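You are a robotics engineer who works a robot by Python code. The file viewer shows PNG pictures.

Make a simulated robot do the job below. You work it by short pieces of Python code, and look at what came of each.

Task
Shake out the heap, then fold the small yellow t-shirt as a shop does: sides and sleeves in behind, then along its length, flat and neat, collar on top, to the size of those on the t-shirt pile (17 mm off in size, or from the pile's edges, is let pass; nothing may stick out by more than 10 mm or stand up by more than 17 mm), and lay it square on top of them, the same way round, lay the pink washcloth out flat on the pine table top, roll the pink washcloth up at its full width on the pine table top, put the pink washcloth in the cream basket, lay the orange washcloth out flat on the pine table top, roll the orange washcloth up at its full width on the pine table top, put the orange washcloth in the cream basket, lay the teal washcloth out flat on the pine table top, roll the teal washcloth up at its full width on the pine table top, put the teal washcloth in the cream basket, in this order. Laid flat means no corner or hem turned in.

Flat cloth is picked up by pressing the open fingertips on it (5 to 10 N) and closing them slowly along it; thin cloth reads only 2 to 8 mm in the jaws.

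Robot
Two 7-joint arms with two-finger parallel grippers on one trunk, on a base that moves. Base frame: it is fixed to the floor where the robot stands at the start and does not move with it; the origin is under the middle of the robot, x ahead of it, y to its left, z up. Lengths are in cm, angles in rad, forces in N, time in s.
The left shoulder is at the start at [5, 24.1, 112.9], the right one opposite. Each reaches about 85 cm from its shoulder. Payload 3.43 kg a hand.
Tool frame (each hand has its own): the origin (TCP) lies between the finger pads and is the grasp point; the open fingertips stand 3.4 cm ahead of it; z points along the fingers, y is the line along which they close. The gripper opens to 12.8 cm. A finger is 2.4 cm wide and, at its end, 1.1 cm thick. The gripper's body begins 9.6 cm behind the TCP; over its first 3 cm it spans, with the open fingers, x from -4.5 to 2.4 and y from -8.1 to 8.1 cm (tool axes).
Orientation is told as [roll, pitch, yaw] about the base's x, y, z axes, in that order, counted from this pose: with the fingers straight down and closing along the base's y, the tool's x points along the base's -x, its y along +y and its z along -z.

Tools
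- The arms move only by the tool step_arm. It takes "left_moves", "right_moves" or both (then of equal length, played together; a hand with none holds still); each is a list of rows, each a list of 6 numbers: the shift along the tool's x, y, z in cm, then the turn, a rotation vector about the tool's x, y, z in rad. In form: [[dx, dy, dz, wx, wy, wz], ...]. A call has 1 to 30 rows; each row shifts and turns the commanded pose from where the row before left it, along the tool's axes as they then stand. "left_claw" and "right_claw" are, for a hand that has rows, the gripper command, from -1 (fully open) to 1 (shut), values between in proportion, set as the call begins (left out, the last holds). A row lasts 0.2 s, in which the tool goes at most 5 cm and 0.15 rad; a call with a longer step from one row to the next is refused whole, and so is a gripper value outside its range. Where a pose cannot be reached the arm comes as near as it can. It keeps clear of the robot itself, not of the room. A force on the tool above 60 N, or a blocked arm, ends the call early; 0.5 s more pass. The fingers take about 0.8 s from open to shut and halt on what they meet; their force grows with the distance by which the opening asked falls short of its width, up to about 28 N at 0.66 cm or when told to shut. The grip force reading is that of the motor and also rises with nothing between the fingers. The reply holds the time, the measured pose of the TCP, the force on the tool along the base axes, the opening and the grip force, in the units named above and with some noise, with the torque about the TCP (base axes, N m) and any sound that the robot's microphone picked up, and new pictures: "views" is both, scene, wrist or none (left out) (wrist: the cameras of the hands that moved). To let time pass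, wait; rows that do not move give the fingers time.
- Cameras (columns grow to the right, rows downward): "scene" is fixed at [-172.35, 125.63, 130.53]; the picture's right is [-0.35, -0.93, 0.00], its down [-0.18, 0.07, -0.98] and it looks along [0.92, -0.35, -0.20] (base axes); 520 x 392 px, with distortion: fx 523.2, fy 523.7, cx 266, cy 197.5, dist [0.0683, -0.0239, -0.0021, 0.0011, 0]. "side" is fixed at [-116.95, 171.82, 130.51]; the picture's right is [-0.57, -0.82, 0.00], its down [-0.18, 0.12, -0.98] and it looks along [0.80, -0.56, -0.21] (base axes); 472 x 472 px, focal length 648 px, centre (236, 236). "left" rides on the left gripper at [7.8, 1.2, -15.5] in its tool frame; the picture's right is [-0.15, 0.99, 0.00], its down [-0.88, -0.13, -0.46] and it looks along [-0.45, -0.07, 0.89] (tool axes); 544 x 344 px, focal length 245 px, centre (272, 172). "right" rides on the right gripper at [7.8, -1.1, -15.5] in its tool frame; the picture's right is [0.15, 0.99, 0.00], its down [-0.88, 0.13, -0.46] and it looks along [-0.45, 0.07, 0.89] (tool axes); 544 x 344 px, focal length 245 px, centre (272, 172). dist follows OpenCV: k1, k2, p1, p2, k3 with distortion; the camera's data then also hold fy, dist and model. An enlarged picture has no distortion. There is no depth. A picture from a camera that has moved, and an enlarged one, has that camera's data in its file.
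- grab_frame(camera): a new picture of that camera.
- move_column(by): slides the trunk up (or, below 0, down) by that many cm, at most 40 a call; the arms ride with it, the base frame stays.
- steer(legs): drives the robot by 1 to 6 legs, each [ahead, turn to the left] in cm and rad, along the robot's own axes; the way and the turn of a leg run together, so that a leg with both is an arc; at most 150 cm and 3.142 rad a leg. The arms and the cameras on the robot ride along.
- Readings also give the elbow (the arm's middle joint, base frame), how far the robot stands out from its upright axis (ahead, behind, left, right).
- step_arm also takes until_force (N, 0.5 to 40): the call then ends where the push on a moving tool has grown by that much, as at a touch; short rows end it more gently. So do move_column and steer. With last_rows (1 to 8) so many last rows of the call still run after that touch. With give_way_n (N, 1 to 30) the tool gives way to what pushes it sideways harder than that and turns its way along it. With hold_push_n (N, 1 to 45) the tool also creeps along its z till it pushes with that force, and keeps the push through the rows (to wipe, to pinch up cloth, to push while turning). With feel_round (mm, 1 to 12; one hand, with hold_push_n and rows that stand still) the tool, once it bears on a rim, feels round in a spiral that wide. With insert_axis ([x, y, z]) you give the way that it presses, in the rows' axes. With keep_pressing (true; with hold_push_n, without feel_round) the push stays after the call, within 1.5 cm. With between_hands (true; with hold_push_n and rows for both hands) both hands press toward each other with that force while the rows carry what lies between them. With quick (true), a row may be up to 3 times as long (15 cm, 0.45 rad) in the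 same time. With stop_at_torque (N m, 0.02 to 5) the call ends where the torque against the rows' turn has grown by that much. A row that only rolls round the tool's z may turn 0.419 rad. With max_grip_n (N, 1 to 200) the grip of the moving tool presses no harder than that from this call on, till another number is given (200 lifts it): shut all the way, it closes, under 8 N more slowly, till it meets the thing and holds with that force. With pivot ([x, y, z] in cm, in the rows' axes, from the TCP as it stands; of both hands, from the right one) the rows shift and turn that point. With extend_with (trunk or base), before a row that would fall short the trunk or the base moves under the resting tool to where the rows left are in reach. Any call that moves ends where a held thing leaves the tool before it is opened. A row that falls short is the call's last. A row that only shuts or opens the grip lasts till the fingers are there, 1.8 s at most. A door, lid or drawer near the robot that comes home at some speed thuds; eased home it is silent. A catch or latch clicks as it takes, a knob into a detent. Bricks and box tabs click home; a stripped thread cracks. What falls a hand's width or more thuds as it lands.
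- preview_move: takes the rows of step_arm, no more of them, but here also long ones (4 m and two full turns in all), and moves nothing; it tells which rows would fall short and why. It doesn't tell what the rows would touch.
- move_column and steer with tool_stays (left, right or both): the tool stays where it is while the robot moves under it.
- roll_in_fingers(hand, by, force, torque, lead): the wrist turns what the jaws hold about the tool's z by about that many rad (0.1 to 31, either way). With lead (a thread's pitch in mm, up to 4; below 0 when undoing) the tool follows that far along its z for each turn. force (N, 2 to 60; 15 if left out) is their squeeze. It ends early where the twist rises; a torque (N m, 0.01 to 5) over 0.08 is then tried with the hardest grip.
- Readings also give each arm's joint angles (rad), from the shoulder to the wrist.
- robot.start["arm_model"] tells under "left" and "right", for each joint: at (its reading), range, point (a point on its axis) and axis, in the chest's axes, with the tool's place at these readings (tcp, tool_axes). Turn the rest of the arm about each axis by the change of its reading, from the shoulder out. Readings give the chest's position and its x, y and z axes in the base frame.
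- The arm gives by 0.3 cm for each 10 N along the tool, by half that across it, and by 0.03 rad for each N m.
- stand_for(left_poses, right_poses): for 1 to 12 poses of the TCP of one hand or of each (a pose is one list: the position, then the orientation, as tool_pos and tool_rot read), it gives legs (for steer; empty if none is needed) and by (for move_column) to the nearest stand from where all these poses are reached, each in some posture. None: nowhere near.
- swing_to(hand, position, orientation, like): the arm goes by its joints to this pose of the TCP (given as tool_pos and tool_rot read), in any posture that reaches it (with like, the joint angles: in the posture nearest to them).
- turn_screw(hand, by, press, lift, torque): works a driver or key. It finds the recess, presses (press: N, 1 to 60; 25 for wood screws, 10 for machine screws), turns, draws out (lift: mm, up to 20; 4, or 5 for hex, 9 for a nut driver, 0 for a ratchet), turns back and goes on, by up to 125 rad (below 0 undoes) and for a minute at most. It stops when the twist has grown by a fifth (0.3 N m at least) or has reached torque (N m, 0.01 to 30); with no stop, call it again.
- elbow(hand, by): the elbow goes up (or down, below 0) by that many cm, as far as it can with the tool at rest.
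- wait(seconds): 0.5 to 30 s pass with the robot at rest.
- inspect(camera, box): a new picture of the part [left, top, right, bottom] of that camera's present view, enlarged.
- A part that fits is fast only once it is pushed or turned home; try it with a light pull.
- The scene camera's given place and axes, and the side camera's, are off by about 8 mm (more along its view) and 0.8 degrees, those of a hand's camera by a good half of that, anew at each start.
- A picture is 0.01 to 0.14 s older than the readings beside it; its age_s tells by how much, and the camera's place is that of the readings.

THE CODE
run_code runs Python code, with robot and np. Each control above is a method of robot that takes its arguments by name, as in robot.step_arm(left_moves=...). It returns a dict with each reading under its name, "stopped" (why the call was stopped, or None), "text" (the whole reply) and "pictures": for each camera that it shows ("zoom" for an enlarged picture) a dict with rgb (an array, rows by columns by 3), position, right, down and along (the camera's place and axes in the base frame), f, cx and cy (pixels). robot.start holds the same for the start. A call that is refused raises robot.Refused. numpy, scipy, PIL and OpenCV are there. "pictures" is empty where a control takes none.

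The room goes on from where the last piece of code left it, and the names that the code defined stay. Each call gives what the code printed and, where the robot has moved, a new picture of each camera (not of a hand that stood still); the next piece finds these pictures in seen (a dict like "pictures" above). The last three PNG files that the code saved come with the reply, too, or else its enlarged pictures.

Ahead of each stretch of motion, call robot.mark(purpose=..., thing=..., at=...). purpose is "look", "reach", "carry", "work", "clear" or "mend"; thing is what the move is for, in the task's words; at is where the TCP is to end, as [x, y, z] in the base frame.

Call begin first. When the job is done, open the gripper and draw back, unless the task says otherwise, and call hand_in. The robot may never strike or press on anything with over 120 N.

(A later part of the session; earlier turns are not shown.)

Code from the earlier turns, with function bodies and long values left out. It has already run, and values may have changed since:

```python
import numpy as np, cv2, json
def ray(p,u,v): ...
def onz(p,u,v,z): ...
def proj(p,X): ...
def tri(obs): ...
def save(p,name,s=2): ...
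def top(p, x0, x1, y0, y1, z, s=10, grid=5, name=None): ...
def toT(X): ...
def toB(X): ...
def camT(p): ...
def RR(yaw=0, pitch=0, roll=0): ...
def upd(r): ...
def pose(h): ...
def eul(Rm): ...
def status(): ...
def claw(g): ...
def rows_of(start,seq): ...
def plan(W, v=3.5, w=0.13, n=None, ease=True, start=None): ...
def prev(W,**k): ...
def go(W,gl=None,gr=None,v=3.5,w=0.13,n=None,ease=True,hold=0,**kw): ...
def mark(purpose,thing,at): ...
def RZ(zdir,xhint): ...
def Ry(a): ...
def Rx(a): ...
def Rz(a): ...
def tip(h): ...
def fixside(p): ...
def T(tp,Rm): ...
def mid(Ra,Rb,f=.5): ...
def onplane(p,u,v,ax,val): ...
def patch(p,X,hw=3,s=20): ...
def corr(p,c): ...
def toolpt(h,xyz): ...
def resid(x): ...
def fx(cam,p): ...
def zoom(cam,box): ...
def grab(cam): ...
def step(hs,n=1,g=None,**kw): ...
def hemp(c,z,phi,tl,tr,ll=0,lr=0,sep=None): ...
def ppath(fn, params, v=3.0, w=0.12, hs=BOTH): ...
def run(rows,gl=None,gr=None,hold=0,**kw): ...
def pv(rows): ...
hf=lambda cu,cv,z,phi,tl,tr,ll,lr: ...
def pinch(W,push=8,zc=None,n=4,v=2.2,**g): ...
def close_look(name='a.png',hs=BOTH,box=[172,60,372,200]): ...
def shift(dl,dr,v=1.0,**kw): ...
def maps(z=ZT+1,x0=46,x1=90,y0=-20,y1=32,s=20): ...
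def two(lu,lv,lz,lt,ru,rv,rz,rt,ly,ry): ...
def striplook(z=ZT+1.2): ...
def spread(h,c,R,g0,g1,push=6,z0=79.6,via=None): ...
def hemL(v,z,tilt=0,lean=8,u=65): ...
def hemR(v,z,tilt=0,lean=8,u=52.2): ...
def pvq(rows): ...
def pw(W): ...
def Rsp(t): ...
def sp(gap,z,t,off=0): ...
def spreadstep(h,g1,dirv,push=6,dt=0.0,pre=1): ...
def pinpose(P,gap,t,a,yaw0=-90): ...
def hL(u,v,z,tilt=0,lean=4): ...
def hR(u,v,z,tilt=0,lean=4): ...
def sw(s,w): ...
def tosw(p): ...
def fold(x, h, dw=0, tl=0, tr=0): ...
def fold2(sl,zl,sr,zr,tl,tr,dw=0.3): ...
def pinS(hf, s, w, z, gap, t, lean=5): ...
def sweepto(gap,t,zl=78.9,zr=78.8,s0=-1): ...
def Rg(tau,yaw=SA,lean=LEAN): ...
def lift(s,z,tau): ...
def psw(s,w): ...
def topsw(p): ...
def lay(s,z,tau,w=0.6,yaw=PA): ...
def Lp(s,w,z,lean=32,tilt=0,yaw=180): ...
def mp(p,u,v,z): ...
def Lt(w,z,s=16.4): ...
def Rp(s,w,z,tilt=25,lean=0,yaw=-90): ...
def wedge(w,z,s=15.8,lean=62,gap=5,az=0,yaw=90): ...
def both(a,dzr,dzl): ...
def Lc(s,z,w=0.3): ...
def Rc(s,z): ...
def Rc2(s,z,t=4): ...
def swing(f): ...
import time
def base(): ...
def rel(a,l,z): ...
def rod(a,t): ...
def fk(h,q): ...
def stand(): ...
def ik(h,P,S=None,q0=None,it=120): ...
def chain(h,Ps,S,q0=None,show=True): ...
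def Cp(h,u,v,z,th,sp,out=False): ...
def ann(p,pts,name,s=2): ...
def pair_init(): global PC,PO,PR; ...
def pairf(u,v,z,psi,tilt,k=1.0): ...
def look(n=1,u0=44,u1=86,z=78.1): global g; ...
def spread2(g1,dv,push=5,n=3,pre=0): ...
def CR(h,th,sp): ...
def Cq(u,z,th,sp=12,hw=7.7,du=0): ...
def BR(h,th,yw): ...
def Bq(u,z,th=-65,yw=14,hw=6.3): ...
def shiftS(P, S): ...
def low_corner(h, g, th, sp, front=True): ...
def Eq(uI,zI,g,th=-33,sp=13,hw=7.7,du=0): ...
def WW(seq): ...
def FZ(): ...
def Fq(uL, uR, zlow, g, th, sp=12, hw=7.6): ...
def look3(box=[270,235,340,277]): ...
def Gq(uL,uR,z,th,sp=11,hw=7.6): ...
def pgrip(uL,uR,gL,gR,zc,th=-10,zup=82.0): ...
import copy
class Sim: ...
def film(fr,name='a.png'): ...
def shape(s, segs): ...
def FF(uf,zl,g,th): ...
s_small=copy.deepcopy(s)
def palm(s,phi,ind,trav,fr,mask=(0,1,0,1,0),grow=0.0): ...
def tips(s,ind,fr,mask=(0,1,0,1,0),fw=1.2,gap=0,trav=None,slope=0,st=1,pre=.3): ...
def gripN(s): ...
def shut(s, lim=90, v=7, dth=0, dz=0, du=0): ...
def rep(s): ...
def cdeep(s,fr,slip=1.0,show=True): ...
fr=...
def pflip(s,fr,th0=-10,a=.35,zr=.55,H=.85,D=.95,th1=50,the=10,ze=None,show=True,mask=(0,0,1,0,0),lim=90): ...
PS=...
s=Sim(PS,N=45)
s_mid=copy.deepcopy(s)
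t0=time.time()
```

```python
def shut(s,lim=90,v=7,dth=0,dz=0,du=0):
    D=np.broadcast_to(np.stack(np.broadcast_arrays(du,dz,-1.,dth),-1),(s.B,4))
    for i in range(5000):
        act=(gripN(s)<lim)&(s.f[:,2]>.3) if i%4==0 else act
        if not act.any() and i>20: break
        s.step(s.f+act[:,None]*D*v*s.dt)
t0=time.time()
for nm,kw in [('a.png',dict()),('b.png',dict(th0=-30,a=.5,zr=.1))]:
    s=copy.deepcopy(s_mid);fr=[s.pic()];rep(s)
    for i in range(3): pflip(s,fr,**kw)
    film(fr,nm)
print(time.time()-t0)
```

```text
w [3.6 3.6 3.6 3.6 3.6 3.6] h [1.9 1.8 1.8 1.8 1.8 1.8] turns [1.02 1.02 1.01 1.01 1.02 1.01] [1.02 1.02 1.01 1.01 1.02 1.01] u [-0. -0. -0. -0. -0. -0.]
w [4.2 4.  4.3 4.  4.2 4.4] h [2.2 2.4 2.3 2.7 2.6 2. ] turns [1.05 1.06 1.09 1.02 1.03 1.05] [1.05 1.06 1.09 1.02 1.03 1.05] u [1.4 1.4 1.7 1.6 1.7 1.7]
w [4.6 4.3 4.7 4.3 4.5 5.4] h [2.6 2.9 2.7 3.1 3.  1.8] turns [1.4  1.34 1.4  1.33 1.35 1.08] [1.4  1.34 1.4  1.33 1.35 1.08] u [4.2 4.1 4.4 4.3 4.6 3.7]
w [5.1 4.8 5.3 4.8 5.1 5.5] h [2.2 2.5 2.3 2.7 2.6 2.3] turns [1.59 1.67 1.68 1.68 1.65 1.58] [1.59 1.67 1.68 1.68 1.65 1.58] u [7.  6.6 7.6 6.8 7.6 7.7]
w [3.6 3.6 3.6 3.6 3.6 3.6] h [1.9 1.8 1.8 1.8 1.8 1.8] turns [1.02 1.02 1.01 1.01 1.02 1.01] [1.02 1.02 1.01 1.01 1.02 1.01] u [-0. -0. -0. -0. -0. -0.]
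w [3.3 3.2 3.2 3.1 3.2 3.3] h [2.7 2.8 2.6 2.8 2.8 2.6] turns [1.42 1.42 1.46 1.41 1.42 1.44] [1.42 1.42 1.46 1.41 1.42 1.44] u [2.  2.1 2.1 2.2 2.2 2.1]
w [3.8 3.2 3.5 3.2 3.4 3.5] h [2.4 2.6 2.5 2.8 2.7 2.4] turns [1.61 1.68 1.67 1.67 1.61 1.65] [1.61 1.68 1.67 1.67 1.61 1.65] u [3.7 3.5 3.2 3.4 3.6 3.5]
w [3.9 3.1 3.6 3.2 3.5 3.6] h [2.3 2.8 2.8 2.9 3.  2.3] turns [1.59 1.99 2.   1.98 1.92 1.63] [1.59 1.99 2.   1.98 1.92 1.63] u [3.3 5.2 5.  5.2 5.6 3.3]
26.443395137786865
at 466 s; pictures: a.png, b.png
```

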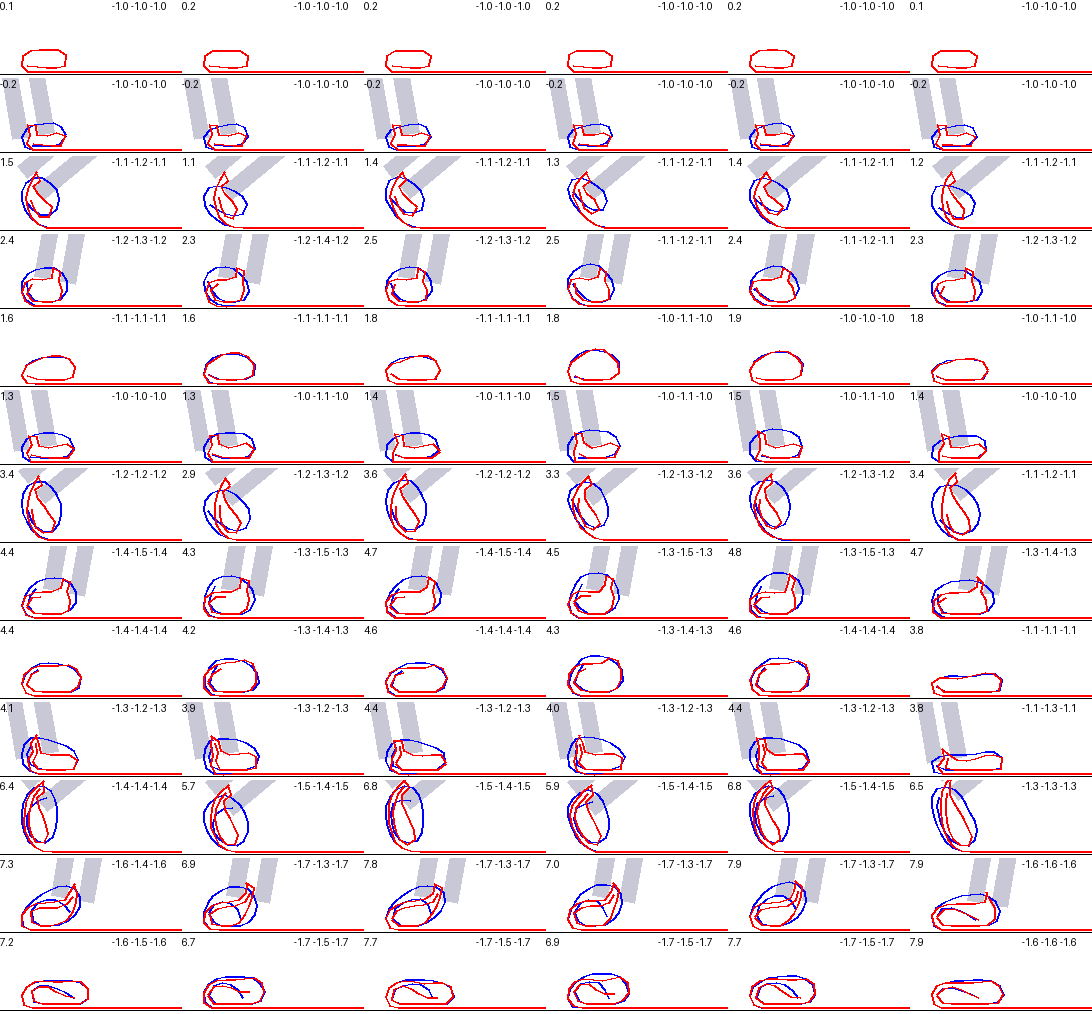

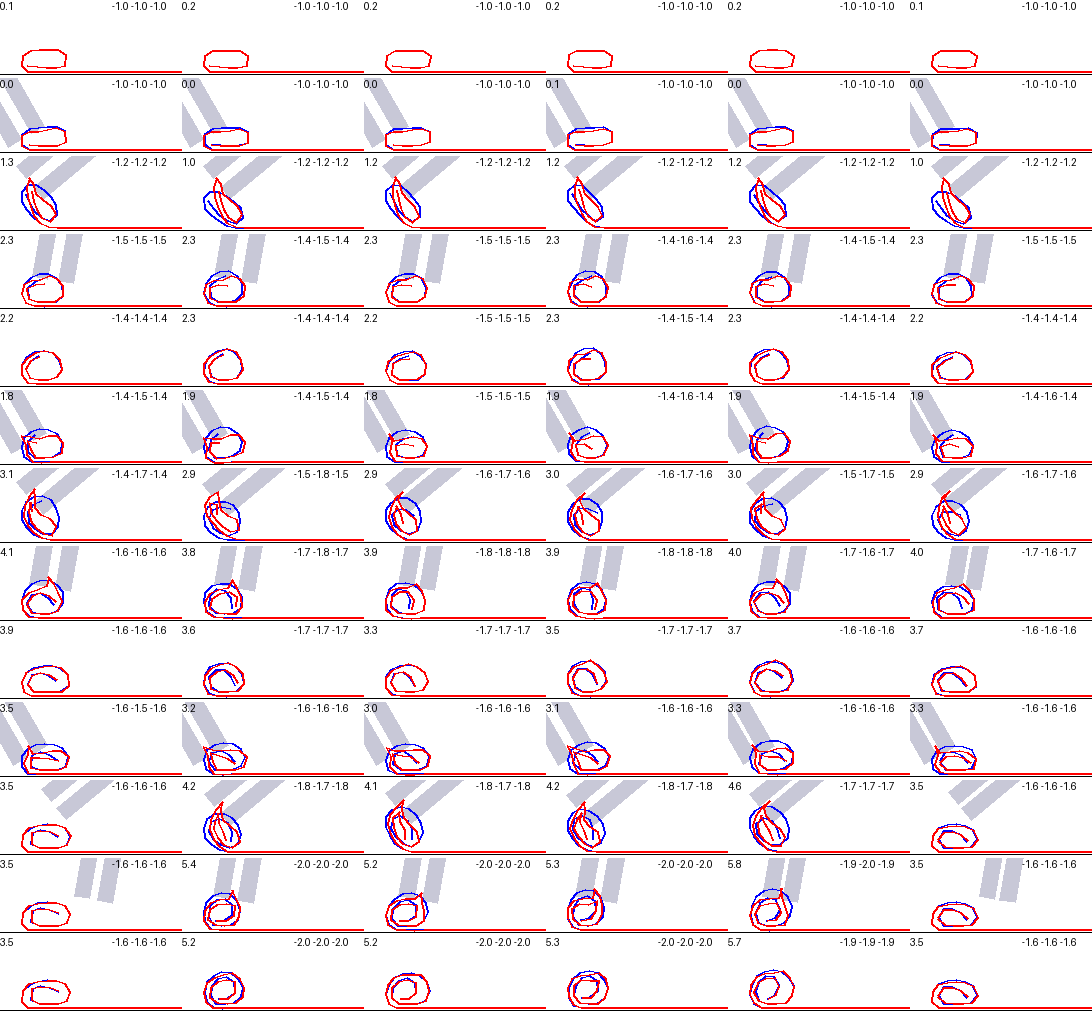

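```python
def sflip(s,fr,th0=-30,ov=1.7,zr=.1,Dt=3.2,k1=.5,k2=1.25,ze=None,th1=45,the=10,zend=.95,show=1,mask=(0,0,1,0,0),lim=120,up=.6):
    # slanted grip: front pad lands ov ahead of the roll's back; the gripped line goes over a roll of size Dt
    s.mask=np.array(mask,float);s.fw=1.1;r,f,hh=s.box(2);t=np.radians(-th0)
    zr_=zr+1.1*np.sin(t);g=(ov+.9)/np.cos(t)+0*r;cu=r+ov-g/2*np.cos(t);cz=zr_+g/2*np.sin(t)
    s.put((cu,cz+2.5,g,th0));s.move((cu,cz,g,th0));shut(s,lim=lim,dz=(zend-cz)/(g-.9));g=s.f[:,2].copy();u,z=s.f[:,0].copy(),s.f[:,1].copy()
    if show: fr.append(s.pic())
    ze=Dt*.7 if ze is None else ze
    s.move((u+.1*Dt,.75*Dt,g,(th0+th1)/2),(u+k1*Dt,Dt+.2,g,th1))
    if show>1: fr.append(s.pic())
    s.move((u+(k1+.62*(k2-k1))*Dt,.92*Dt,g,th1*.9),(u+k2*Dt,ze,g,the))
    if show: fr.append(s.pic())
    s.move((u+k2*Dt+1,ze+.3,g+2,the*.4),(u+k2*Dt+1,ze+3,g+3,0));s.put((0,20,0,0));s.rest(.2);fr.append(s.pic());rep(s)
s=Sim(PS,N=45);shape(s,[(.9,90),(3.6,0),(2.2,180),(4.2,0),(2.5,180)]);s.rest(.3);s_loose=copy.deepcopy(s);t0=time.time()
for nm,kw in [('a.png',dict(Dt=3.2,k2=1.4,ov=2.2)),('b.png',dict(Dt=3.8,k1=.7,k2=1.6,ov=2.6))]:
    s=copy.deepcopy(s_loose);fr=[s.pic()];rep(s)
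    for i in range(3): sflip(s,fr,**kw)
    film(fr,nm)
print(time.time()-t0)
```

```text
w [6.2 6.2 6.4 6.3 6.2 6.4] h [1.7 1.7 1.6 1.6 1.7 1.5] turns [1.01 1.01 1.01 1.03 1.02 1.  ] [1.01 1.01 1.01 1.03 1.02 1.  ] u [-0.3 -0.2 -0.2 -0.2 -0.3 -0.2]
w [6.  5.9 6.4 6.2 5.8 6.5] h [2.4 2.6 1.6 1.7 2.7 1.6] turns [1.46 1.44 1.01 1.03 1.41 1.01] [1.46 1.44 1.01 1.03 1.41 1.01] u [ 2.3  2.2 -0.2  0.1  2.3 -0.1]
w [6.1 6.  6.4 6.2 6.  6.5] h [2.1 2.4 1.6 1.7 2.5 1.6] turns [1.51 1.45 1.01 1.02 1.44 1.01] [1.51 1.45 1.01 1.02 1.44 1.01] u [ 1.9  2.1 -0.1  0.1  2.  -0.1]
w [6.1 5.9 6.4 6.2 6.  6.4] h [2.2 2.5 1.6 1.7 2.5 1.6] turns [1.48 1.66 1.01 1.02 1.67 1.01] [1.48 1.66 1.01 1.02 1.67 1.01] u [ 1.9  4.  -0.1  0.2  4.   0.1]
w [6.2 6.2 6.4 6.3 6.2 6.4] h [1.7 1.7 1.6 1.6 1.7 1.5] turns [1.01 1.01 1.01 1.03 1.02 1.  ] [1.01 1.01 1.01 1.03 1.02 1.  ] u [-0.3 -0.2 -0.2 -0.2 -0.3 -0.2]
w [6.2 5.9 3.7 5.8 5.8 6.2] h [2.  2.5 2.9 3.  2.8 1.9] turns [1.57 1.58 1.51 1.58 1.5  1.57] [1.57 1.58 1.51 1.58 1.5  1.57] u [3.1 3.1 3.4 3.2 3.3 3.1]
w [5.9 5.8 3.5 5.8 5.8 6. ] h [2.7 2.7 2.9 3.  2.9 2.7] turns [2.01 2.04 1.5  2.   1.65 1.9 ] [2.01 2.04 1.5  2.   1.65 1.9 ] u [6.3 6.4 3.  6.5 6.1 6.2]
w [5.9 5.8 6.3 5.5 5.8 6. ] h [2.5 2.9 1.5 3.4 2.9 2.6] turns [2.01 2.04 1.01 2.39 2.09 2.04] [2.01 2.04 1.01 2.39 2.09 2.04] u [6.3 9.1 0.  9.7 9.2 9.1]
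26.883049488067627
at 466 s; pictures: a.png, b.png
```

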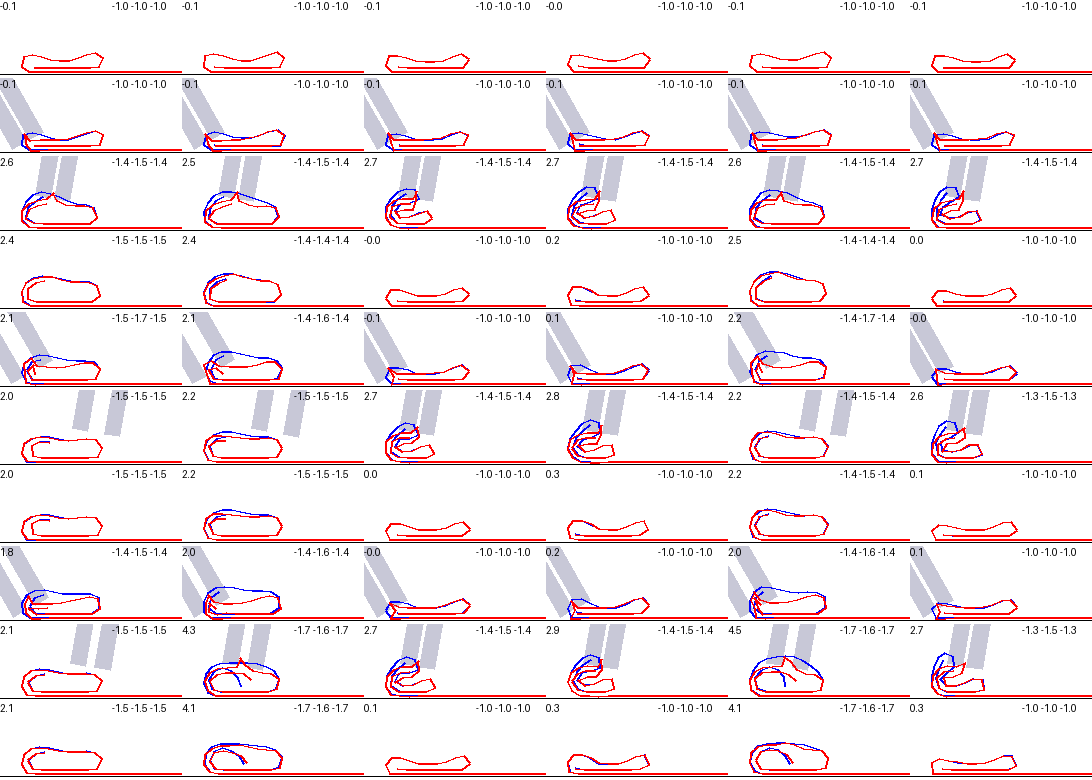

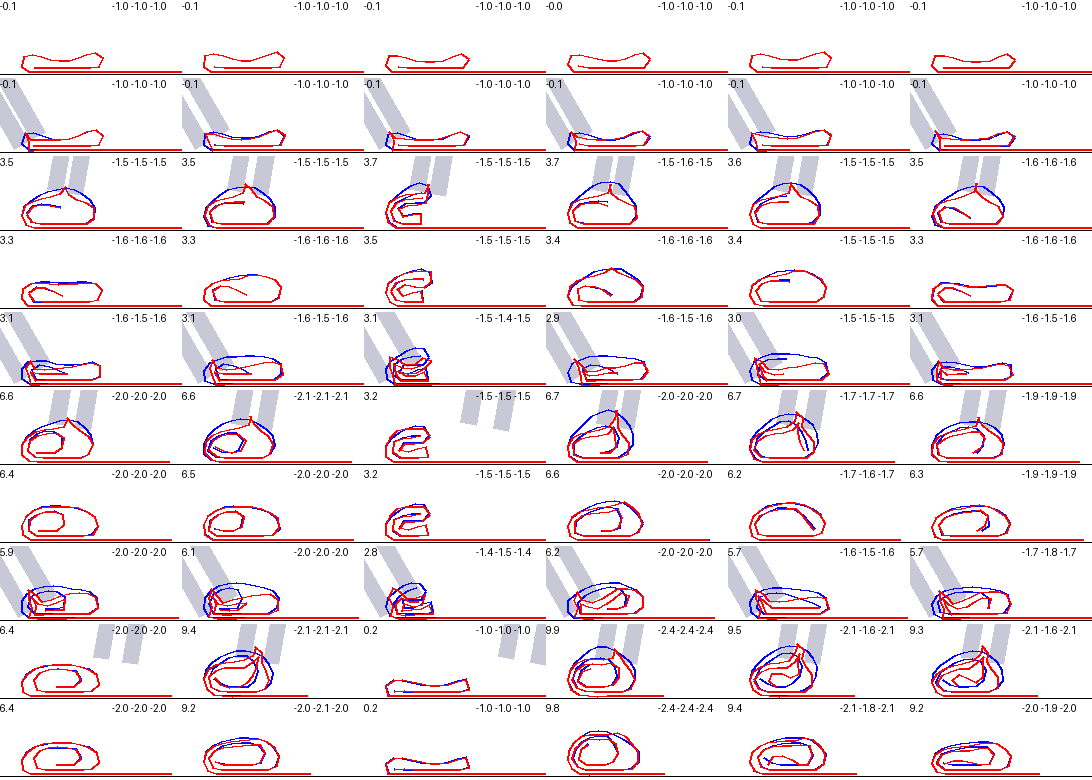

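```python
names=['th0','ov','zend','ztop','k1','k2','ze','th1','the']
def stroke(s,p,fr=None,mask=(0,0,1,0,0),show=1):
    th0,ov,zend,ztop,k1,k2,ze,th1,the=[np.broadcast_to(x,(s.B,)).astype(float) for x in p]
    s.mask=np.array(mask,float);s.fw=1.1;r,f,hh=s.box(2);r0,f0,h0=s.box(0);w=np.clip((f-r+f0-r0)/2,2,7);hh=np.clip((hh+h0)/2,1,5);D=(w+hh)/2;t=np.radians(-th0)
    zr_=.15+1.1*np.sin(t);ov=ov*w;g=(ov+1.0)/np.cos(t);cu=r+ov-g/2*np.cos(t);cz=zr_+g/2*np.sin(t);zend=np.maximum(zend*hh,zr_+.35*np.sin(t))
    s.put((cu,cz+2,g,th0));s.move((cu,cz,g,th0),v=14);shut(s,lim=150,v=10,dz=(zend-cz)/(g-.8));g=s.f[:,2].copy();u,z=s.f[:,0].copy(),s.f[:,1].copy()
    if fr is not None and show: fr.append(s.pic())
    s.move((u+.25*k1*D,z+.68*(ztop*D-z),g,(th0+th1)/2),(u+k1*D,ztop*D,g,th1),v=12)
    if fr is not None and show>1: fr.append(s.pic())
    s.move((u+(k1+.62*(k2-k1))*D,(.7*ztop+.3*ze)*D,g,th1*.7+the*.3),(u+k2*D,ze*D,g,the),v=12)
    if fr is not None and show: fr.append(s.pic())
    s.move((u+k2*D+1,ze*D+.3,g+2,the*.5),(u+k2*D+1,ze*D+2,g+3,0),v=12);s.put((0,20,0,0));s.rest(.15)
    if fr is not None: fr.append(s.pic())
def tile(s,idx,n):
    P=[s.P[i] for i in idx]*n;o=Sim(P,N=s.N);rows=np.concatenate([np.arange(i*s.S,(i+1)*s.S) for i in idx]*n);o.X=s.X[rows].copy();o.reset();o.pp=s.pp[rows].copy();return o
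def wind(s):
    X=s.X[0::s.S];o=[]
    for x,r,f,h in zip(X,*s.box(0)):
        c=(r+f)/2+1j*h/2;a=np.unwrap(np.angle(x-c));k=np.argmax((x.imag<.25)&(x.real>c.real)&(np.arange(len(x))>5));o.append((a[k]-a[0])/2/np.pi)
    return np.array(o)
def score(s):
    r,f,h=s.box(0);w=f-r;return np.clip(wind(s),0,4)*.6+.4*s.turns()[:,[0,4]].mean(1)-.22*np.abs(w-h)-.12*np.maximum(w-4.3,0)
rng=np.random.default_rng(0);mu=np.array([-28,.55,.42,1.15,.6,1.5,.75,30,8.]);sd=np.array([5,.12,.1,.15,.2,.25,.13,18,9.]);lo=np.array([-35,.3,.2,.8,.1,.8,.45,-5,-15]);hi=np.array([-10,.95,.7,1.6,1.2,2.3,1.2,50,30])
def cem(n=12,ns=3):
    global mu,sd
    Pm=np.clip(mu+sd*rng.standard_normal((n,9)),lo,hi);Pm[0]=mu;s=tile(s_mid,[0,2,4],n);p=np.repeat(Pm,3,0).T
    for i in range(ns): stroke(s,p)
    sc=np.nan_to_num(score(s)).reshape(n,3).mean(1)-.0012*Pm[:,7];k=np.argsort(-sc)[:4];mu=Pm[k].mean(0);sd=.65*sd+.35*Pm[k].std(0);print(sc.round(2),'\n',Pm[k[0]].round(2),mu.round(2));return s,Pm,sc
t0=time.time();LOG=[]
for it in range(2): LOG.append(cem())
print(time.time()-t0)
```

```text
[1.53 1.81 0.29 1.76 0.69 0.19 1.09 0.5  1.78 1.57 1.39 1.88] 
 [-35.     0.61   0.52   1.13   0.39   1.72   0.58  17.16  13.59] [-31.23   0.51   0.5    0.97   0.49   1.53   0.7   30.31   9.91]
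[1.98 1.67 1.49 1.64 1.64 1.56 0.74 1.19 1.39 0.85 1.61 1.29] 
 [-31.23   0.51   0.5    0.97   0.49   1.53   0.7   30.31   9.91] [-28.65   0.56   0.51   0.95   0.54   1.62   0.67  31.61   7.77]
58.316333055496216
at 466 s; pictures: none, as the robot has not moved
```

```python
t0=time.time()
for it in range(3): LOG.append(cem())
print(sd.round(2),time.time()-t0)
```

```text
[1.94 2.   1.7  2.11 2.12 2.09 1.56 1.03 2.12 0.93 1.78 2.12] 
 [-27.96   0.49   0.48   0.84   0.64   1.68   0.61  18.8    9.51] [-28.54   0.58   0.49   0.9    0.66   1.66   0.57  35.22   6.71]
[2.11 2.16 1.7  1.72 2.05 1.81 2.13 1.47 2.02 2.23 1.97 2.19] 
 [-25.36   0.48   0.6    0.85   0.68   1.67   0.66  31.54  -6.6 ] [-28.     0.63   0.48   0.85   0.58   1.75   0.53  33.63   1.55]
[2.04 1.95 2.16 2.35 2.41 1.87 2.43 2.42 2.03 1.4  2.22 2.26] 
 [-30.02   0.6    0.59   0.85   0.48   1.77   0.55  26.24   6.95] [-29.5    0.58   0.43   0.81   0.6    1.88   0.55  28.8    1.42]
[ 2.79  0.08  0.1   0.07  0.11  0.1   0.05 11.43  4.24] 83.34726309776306
at 466 s; pictures: none, as the robot has not moved
```

```python
t0=time.time();print(mu.round(2))
for nm,s0,n in [('a.png',s_mid,6),('b.png',s_loose,4)]:
    s=copy.deepcopy(s0);fr=[s.pic()]
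    for i in range(n): stroke(s,mu,fr,show=(2 if i==0 else 1 if i==1 else 0));rep(s);print('   wind',wind(s).round(2))
    film(fr,nm)
print(time.time()-t0)
```

```text
[-29.5    0.58   0.43   0.81   0.6    1.88   0.55  28.8    1.42]
w [3.5 3.3 3.5 3.3 3.4 3.6] h [2.3 2.5 2.3 2.5 2.5 2.3] turns [1.58 1.56 1.6  1.57 1.55 1.59] [1.58 1.56 1.6  1.57 1.55 1.59] u [2.9 2.9 2.9 2.8 2.9 2.8]
   wind [1.72 1.73 1.8  1.77 1.71 1.77]
w [3.7 3.3 3.4 3.3 3.6 3.5] h [2.6 2.7 2.6 2.7 2.8 2.5] turns [2.01 2.05 2.06 2.01 2.02 2.05] [2.01 2.05 2.06 2.01 2.02 2.05] u [5.6 5.6 5.8 5.7 5.6 5.7]
   wind [2.19 2.22 2.24 2.17 2.21 2.28]
w [3.9 3.1 3.3 3.2 3.8 3.5] h [2.7 3.  2.8 3.  2.9 2.9] turns [2.57 2.52 2.48 2.53 2.56 2.48] [2.57 2.52 2.48 2.53 2.56 2.48] u [8.7 8.9 9.1 9.3 8.8 8.7]
   wind [2.68 2.66 2.66 2.65 2.66 2.6 ]
w [3.7 3.1 3.3 3.2 3.7 3.6] h [3.1 3.  2.9 3.  3.1 2.9] turns [2.87 2.93 3.01 2.9  3.03 3.  ] [2.87 2.93 3.01 2.9  3.03 3.  ] u [10.9 11.9 12.5 12.5 11.8 12. ]
   wind [3.02 3.07 3.19 3.04 3.22 3.18]
w [3.6 3.2 3.3 3.2 3.8 3.5] h [3.2 3.  3.1 3.2 3.3 3.1] turns [2.95 2.9  3.42 3.   3.19 3.04] [2.95 2.9  3.42 3.   3.19 3.04] u [11.8 14.  16.1 15.2 14.7 14.4]
   wind [3.11 2.99 3.63 3.13 3.31 3.23]
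w [5.1 4.7 3.4 3.6 3.8 4. ] h [3.1 3.  3.1 3.2 3.3 3.1] turns [3.02 2.62 3.59 2.99 3.5  3.11] [3.02 2.62 3.59 2.99 3.5  3.11] u [14.9 17.  20.4 19.4 18.6 17.9]
   wind [3.04 2.77 3.79 3.13 3.67 3.3 ]
w [6.  6.  4.8 4.6 6.  4.9] h [2.1 2.5 2.6 2.6 2.5 2.6] turns [1.55 1.59 1.6  1.6  1.6  1.61] [1.55 1.59 1.6  1.6  1.6  1.61] u [4.3 4.2 4.7 4.7 4.2 4.6]
   wind [1.87 1.85 0.77 0.77 0.93 0.78]
w [6.1 5.6 4.7 4.3 6.  5.3] h [2.5 3.  2.6 3.2 2.6 2.6] turns [2.01 2.38 1.63 2.06 2.02 1.63] [2.01 2.38 1.63 2.06 2.02 1.63] u [8.7 8.8 5.  8.5 8.9 5.1]
   wind [2.17 2.37 0.87 2.2  2.1  0.81]
w [5.8 5.6 4.4 4.2 5.8 5.8] h [2.7 2.9 3.  3.3 2.8 2.4] turns [2.6  2.65 2.04 2.53 2.6  2.02] [2.6  2.65 2.04 2.53 2.6  2.02] u [13.3 13.2  9.1 13.1 13.8  9.4]
   wind [1.93 2.91 2.2  2.62 1.19 2.3 ]
w [6.2 5.5 4.2 4.  6.1 5.6] h [2.6 3.2 3.4 3.5 2.9 2.7] turns [2.6  3.19 2.46 3.06 2.58 2.58] [2.6  3.19 2.46 3.06 2.58 2.58] u [17.3 17.6 14.  17.3 18.6 14.1]
   wind [2.16 2.38 1.55 2.94 1.95 2.84]
33.825746059417725
at 466 s; pictures: a.png, b.png
```

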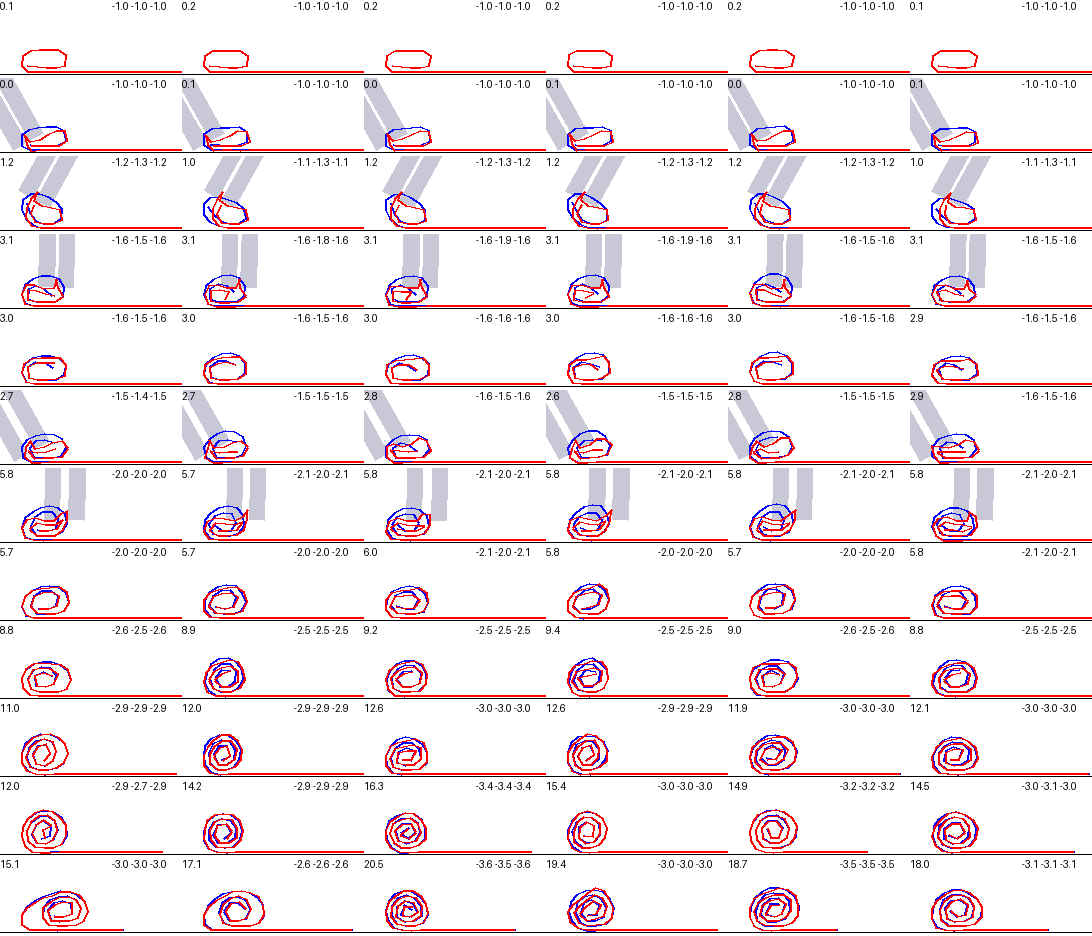

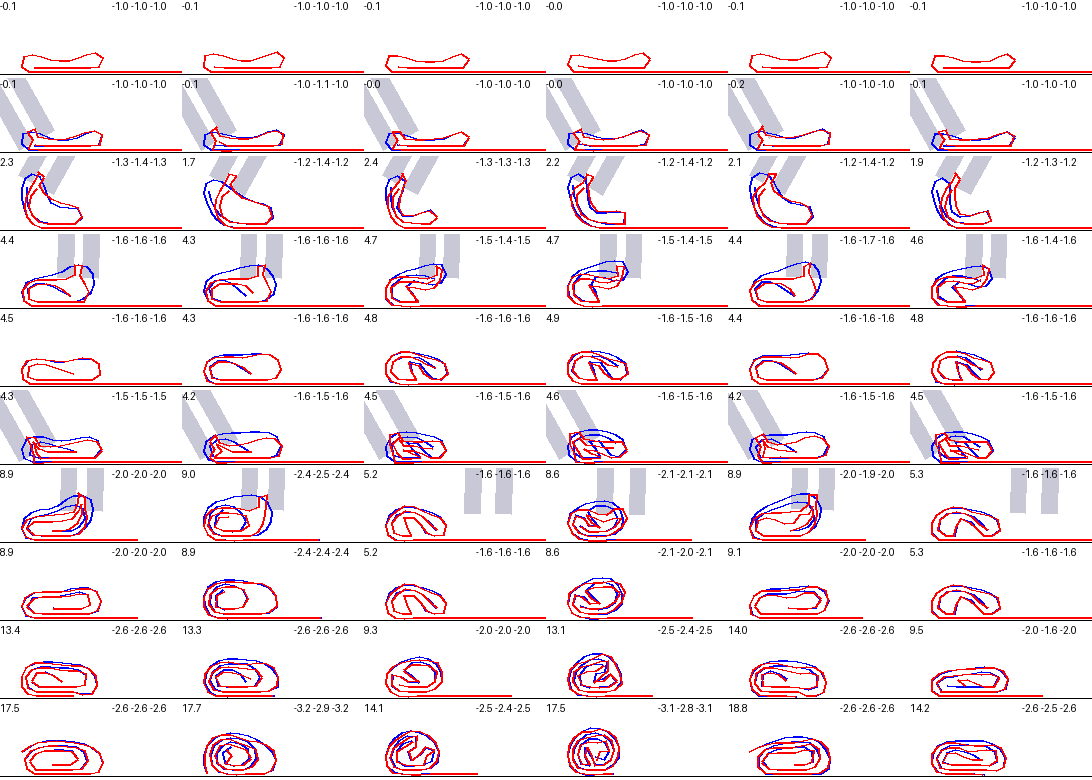

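```python
t0=time.time();MU=mu.copy();fr=[]
for fl in (1.3,2.6):
    s=Sim(PS,N=45);shape(s,[(fl,0),(3.9,185)]);s.rest(.4);rep(s);fr.append(s.pic())
    for i in range(3): stroke(s,MU,fr,show=(2 if i==0 else 0));rep(s)
    if fl==1.3: s_2=copy.deepcopy(s)
film(fr,'a.png')
fr=[];s=copy.deepcopy(s_loose);s.mask=np.array([0,0,1,0,0.]);r,f,hh=s.box(2);s.put((f+1,3,3.5,0));s.move((f+1,1.15,3.5,0))
for d in (4,8,12): s.move((f+1-d,1.15,3.5,0),v=12);fr.append(s.pic())
s.move((f-11,3,3.5,0));s.rest(.2);fr.append(s.pic());rep(s);film(fr,'b.png')
print(time.time()-t0)
```

```text
w [2.9 2.9 3.  2.9 2.9 3. ] h [1.5 1.6 1.5 1.7 1.7 1.5] turns [0.58 0.59 0.58 0.61 0.6  0.57] [0.58 0.59 0.58 0.61 0.6  0.57] u [-0.5 -0.5 -0.5 -0.4 -0.4 -0.5]
w [3.3 2.6 2.8 3.  2.3 5.1] h [1.6 2.2 2.1 2.3 2.4 1.5] turns [0.59 1.01 1.   1.   0.75 0.5 ] [0.59 1.01 1.   1.   0.75 0.5 ] u [0.  1.7 1.6 1.8 0.5 1.6]
w [3.3 2.6 2.8 2.8 3.5 4.5] h [2.4 2.4 2.3 2.7 2.4 1.9] turns [0.96 1.08 1.45 1.27 1.   0.94] [0.96 1.08 1.45 1.27 1.   0.94] u [2.3 2.1 3.9 4.  2.8 5.5]
w [4.4 4.8 2.7 3.  3.2 4.5] h [2.1 2.4 2.4 2.5 2.9 2.2] turns [1.01 1.   1.99 1.7  1.29 1.59] [1.01 1.   1.99 1.7  1.29 1.59] u [5.1 3.8 6.3 6.4 5.3 8.7]
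w [4.4 4.4 4.4 4.3 4.2 4.5] h [1.5 1.5 1.5 1.8 1.7 1.4] turns [0.5  0.5  0.5  0.53 0.53 0.49] [0.5  0.5  0.5  0.53 0.53 0.49] u [-0.5 -0.5 -0.5 -0.4 -0.4 -0.5]
w [3.8 3.7 3.5 4.2 2.6 3.2] h [1.9 2.  2.  2.1 3.3 2. ] turns [0.86 0.77 0.72 0.98 0.5  0.5 ] [0.86 0.77 0.72 0.98 0.5  0.5 ] u [3.1 3.2 3.2 3.  2.3 3.1]
w [3.9 3.7 3.4 3.8 5.3 3.1] h [2.3 2.4 2.3 2.6 2.1 2.5] turns [1.6  1.46 1.24 1.55 0.99 1.02] [1.6  1.46 1.24 1.55 0.99 1.02] u [6.2 6.1 6.2 6.5 4.3 5.7]
w [4.  3.5 3.4 3.7 5.  3.2] h [2.6 2.7 2.3 2.9 2.6 2.9] turns [2.05 2.05 1.94 2.   1.53 1.38] [2.05 2.05 1.94 2.   1.53 1.38] u [9.3 9.2 9.2 9.9 8.5 8.4]
w [6.7 6.5 6.4 6.2 6.6 6.3] h [1.4 1.4 1.6 1.8 1.5 1.6] turns [0.5  0.51 1.01 1.02 0.51 1.  ] [0.5  0.51 1.01 1.02 0.51 1.  ] u [-5.5 -5.5 -1.7 -2.4 -5.5 -1.7]
21.06674098968506
at 466 s; pictures: a.png, b.png
```

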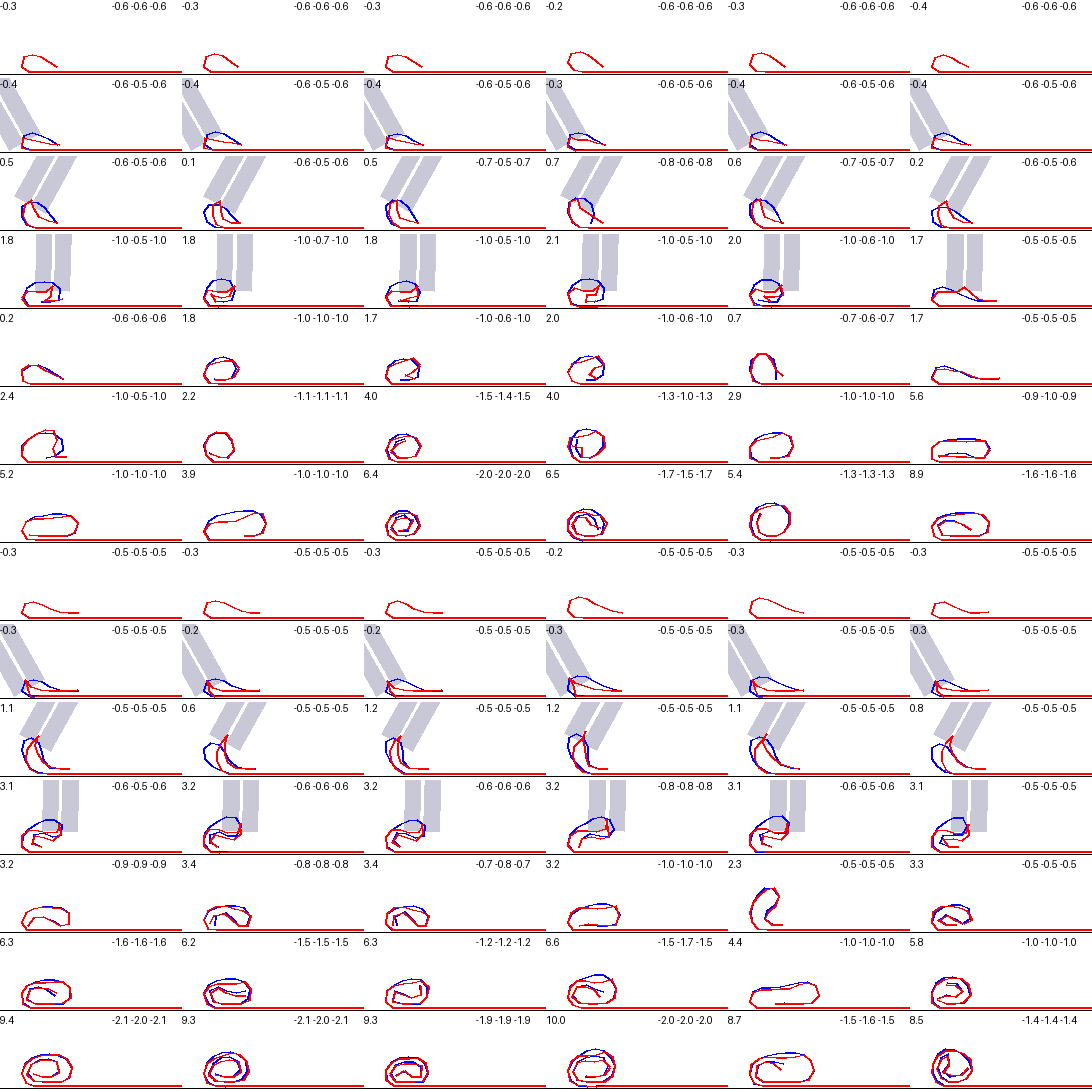

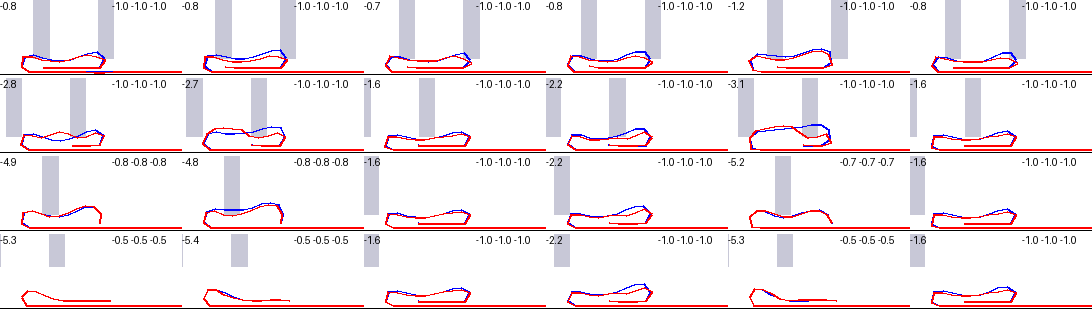

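```python
t0=time.time();s=Sim(PS,N=45);s.rest(.05);s.put((3.1,2,4,0));s.move((3.1,.315,4,0));shut(s,lim=400,v=8);g=s.f[:,2].copy();print(g.round(2));fr=[s.pic()]
s.move((6,8,g,0),(14,29,g,0),v=35);s.rest(.5);s.move((15,26,g,0),(26,14,g,0),(40,4,g,0),(43,3,g,0),v=30);s.rest(.1)
s.X=-s.X.conj();s.V*=0;s.pp=-s.pp;s.ph=-s.ph;s.st*=0;s.sc*=0;s.sf*=0;s.f[:,0]*=-1;s.n=0;s.rest(.1);fr.append(s.pic());s_F=copy.deepcopy(s);u=s.f[:,0].copy()
for (zt,th1,dx,ze) in [(2.6,40,3.3,1.4),(2.6,25,4.2,1.4),(3.0,40,4.6,1.4)]:
    s=copy.deepcopy(s_F);s.move((u-.3,zt,g,th1*.6),(u+.25*dx,zt,g,th1));fr.append(s.pic());s.move((u+.7*dx,.6*zt+.4*ze,g,th1*.8),(u+dx,ze,g,4));fr.append(s.pic())
    s.move((u+dx+1,ze+.3,g+2,2),(u+dx+1,ze+2,g+3,0));s.put((0,20,0,0));s.rest(.2);fr.append(s.pic());rep(s);stroke(s,MU,fr,show=0);rep(s)
film(fr);print(time.time()-t0)
```

```text
[0.29 0.29 0.29 0.29 0.29 0.29]
w [29.8 29.8 29.8 29.8 29.8 29.8] h [0.3 0.3 0.3 0.3 0.3 0.3] turns [0. 0. 0. 0. 0. 0.] [0. 0. 0. 0. 0. 0.] u [-29.7 -29.7 -29.7 -29.7 -29.7 -29.7]
w [29.8 29.8 29.9 29.9 29.9 29.8] h [0.3 0.3 0.3 0.3 0.3 0.3] turns [-0.  0.  0.  0.  0.  0.] [-0.  0.  0.  0.  0.  0.] u [-29.4 -29.3 -29.1 -29.1 -29.3 -29.3]
w [29.8 29.8 29.8 29.8 29.8 29.8] h [0.3 0.3 0.3 0.3 0.3 0.3] turns [0. 0. 0. 0. 0. 0.] [0. 0. 0. 0. 0. 0.] u [-29.7 -29.7 -29.7 -29.7 -29.7 -29.7]
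w [29.8 29.8 29.9 29.9 29.9 29.8] h [0.3 0.3 0.3 0.3 0.3 0.3] turns [-0.  0.  0.  0.  0.  0.] [-0.  0.  0.  0.  0.  0.] u [-29.4 -29.3 -29.1 -29.1 -29.3 -29.3]
w [29.8 29.8 29.8 29.8 29.8 29.8] h [0.3 0.3 0.3 0.3 0.3 0.3] turns [0. 0. 0. 0. 0. 0.] [0. 0. 0. 0. 0. 0.] u [-29.7 -29.7 -29.7 -29.7 -29.7 -29.7]
w [29.8 29.8 29.9 29.9 29.9 29.8] h [0.3 0.3 0.3 0.3 0.3 0.3] turns [-0.  0.  0.  0.  0.  0.] [-0.  0.  0.  0.  0.  0.] u [-29.4 -29.3 -29.1 -29.1 -29.3 -29.3]
14.132614374160767
at 466 s; pictures: a.png
```

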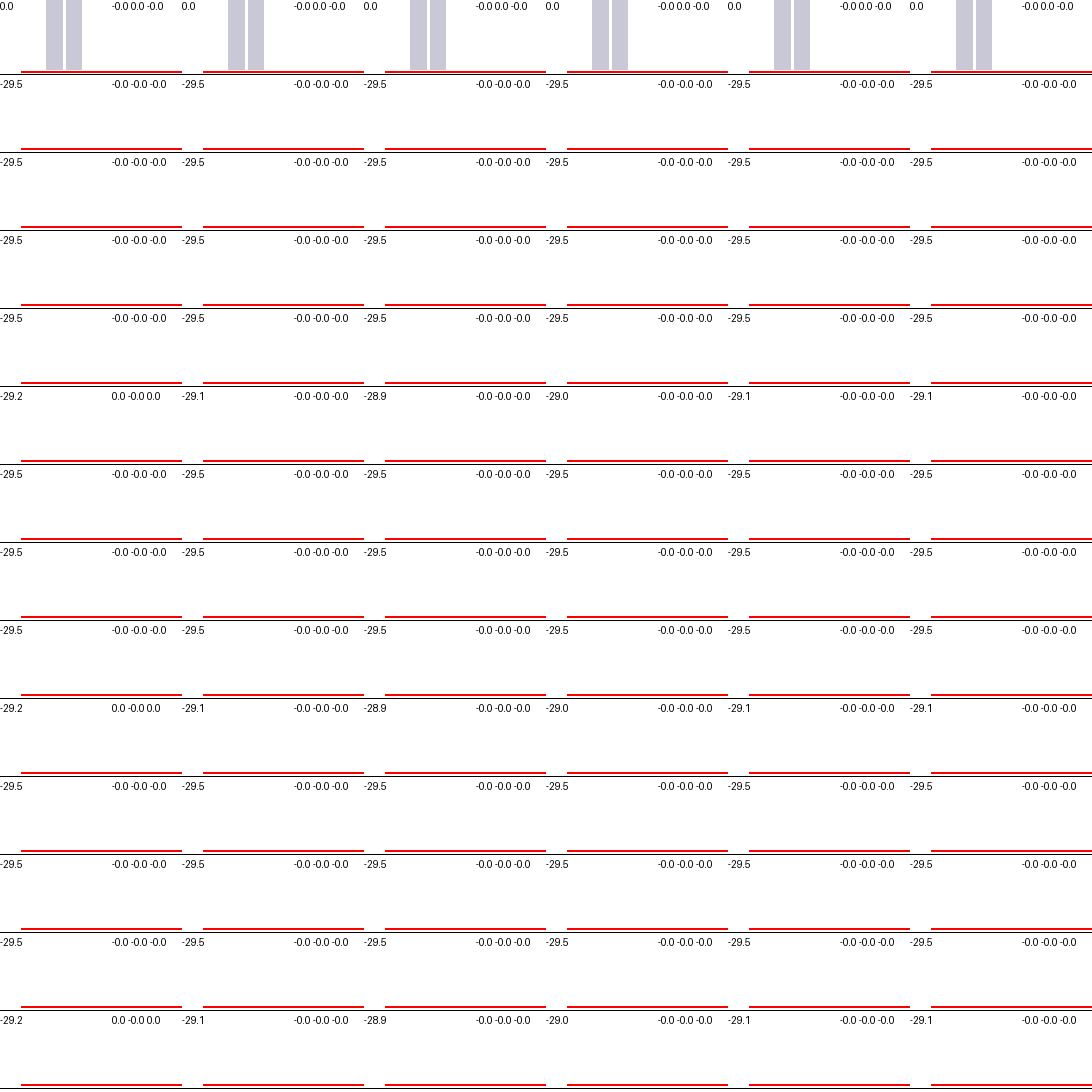

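```python
t0=time.time();s=Sim(PS,N=45);shape(s,[(2.35,0),(1.3,180),(4.0,0),(1.6,90)]);X=s.X[0];k=X.imag.argmax();uc=(X[2].real+X[7].real)/2;print(X[:10].round(2))
s.put((uc,X.imag.max()-1.5,abs(X[2].real-X[7].real)+.25,0));shut(s,lim=300,v=15);g=s.f[:,2].copy();print(g.round(2));s.move((uc-1,4,g,0),(uc-3,2.8,g,0));s.rest(.2);fr=[s.pic()];s_F=copy.deepcopy(s);u=s.f[:,0].copy()
for (zt,th1,dx,ze) in [(2.5,40,3.0,1.4),(2.5,30,4.0,1.4),(3.0,40,4.6,1.4)]:
    s=copy.deepcopy(s_F);s.move((u-.3,zt,g,th1*.6),(u+.25*dx,zt,g,th1));fr.append(s.pic());s.move((u+.7*dx,.6*zt+.4*ze,g,th1*.8),(u+dx,ze,g,4));fr.append(s.pic())
    s.move((u+dx+1,ze+.3,g+2,2),(u+dx+1,ze+2,g+3,0));s.put((0,20,0,0));s.rest(.2);fr.append(s.pic());rep(s);stroke(s,MU,fr,show=0);rep(s)
film(fr);print(time.time()-t0)
```

```text
[0.83+2.84j 0.83+3.51j 0.83+4.18j 0.83+4.85j 0.83+5.52j 0.16+5.49j 0.16+4.82j 0.16+4.15j 0.16+3.48j 0.16+2.81j]
[0.56 0.56 0.56 0.56 0.56 0.56]
w [3.9 3.9 4.  3.7 3.9 3.6] h [2.3 2.4 2.2 2.9 2.5 2.3] turns [1.   1.01 1.03 0.71 1.   1.01] [1.   1.01 1.03 0.71 1.   1.01] u [-1.3 -1.2 -1.4 -2.4 -1.3 -1.3]
w [3.7 3.6 3.9 4.9 3.6 3.7] h [2.5 2.8 2.4 2.5 2.8 2.4] turns [1.43 1.39 1.42 1.01 1.4  1.43] [1.43 1.39 1.42 1.01 1.4  1.43] u [1.9 2.  1.8 0.7 2.1 1.6]
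w [4.5 4.5 4.8 4.7 4.6 4.5] h [2.1 2.3 1.9 2.3 2.4 2.1] turns [1.   1.   1.04 1.   1.   1.02] [1.   1.   1.04 1.   1.   1.02] u [-0.8 -0.8 -1.  -1.  -0.9 -0.9]
w [4.3 4.5 4.5 4.5 4.5 4.4] h [2.5 2.3 2.4 2.7 2.7 2.4] turns [1.41 1.04 1.38 1.36 1.28 1.37] [1.41 1.04 1.38 1.36 1.28 1.37] u [ 2.8 -0.1  2.7  2.9  2.8  2.7]
w [5.1 5.1 5.2 5.  5.1 5.1] h [2.  2.3 1.9 2.2 2.3 2. ] turns [1.01 1.   1.02 1.   1.   1.02] [1.01 1.   1.02 1.   1.   1.02] u [-0.7 -0.6 -0.8 -0.8 -0.8 -0.7]
w [5.1 5.2 5.3 5.  5.  5.2] h [2.1 2.2 1.9 2.4 2.6 1.9] turns [1.05 1.09 1.08 1.26 1.21 1.06] [1.05 1.09 1.08 1.26 1.21 1.06] u [2.2 2.5 2.3 2.9 2.9 2.2]
15.125812768936157
at 466 s; pictures: a.png
```

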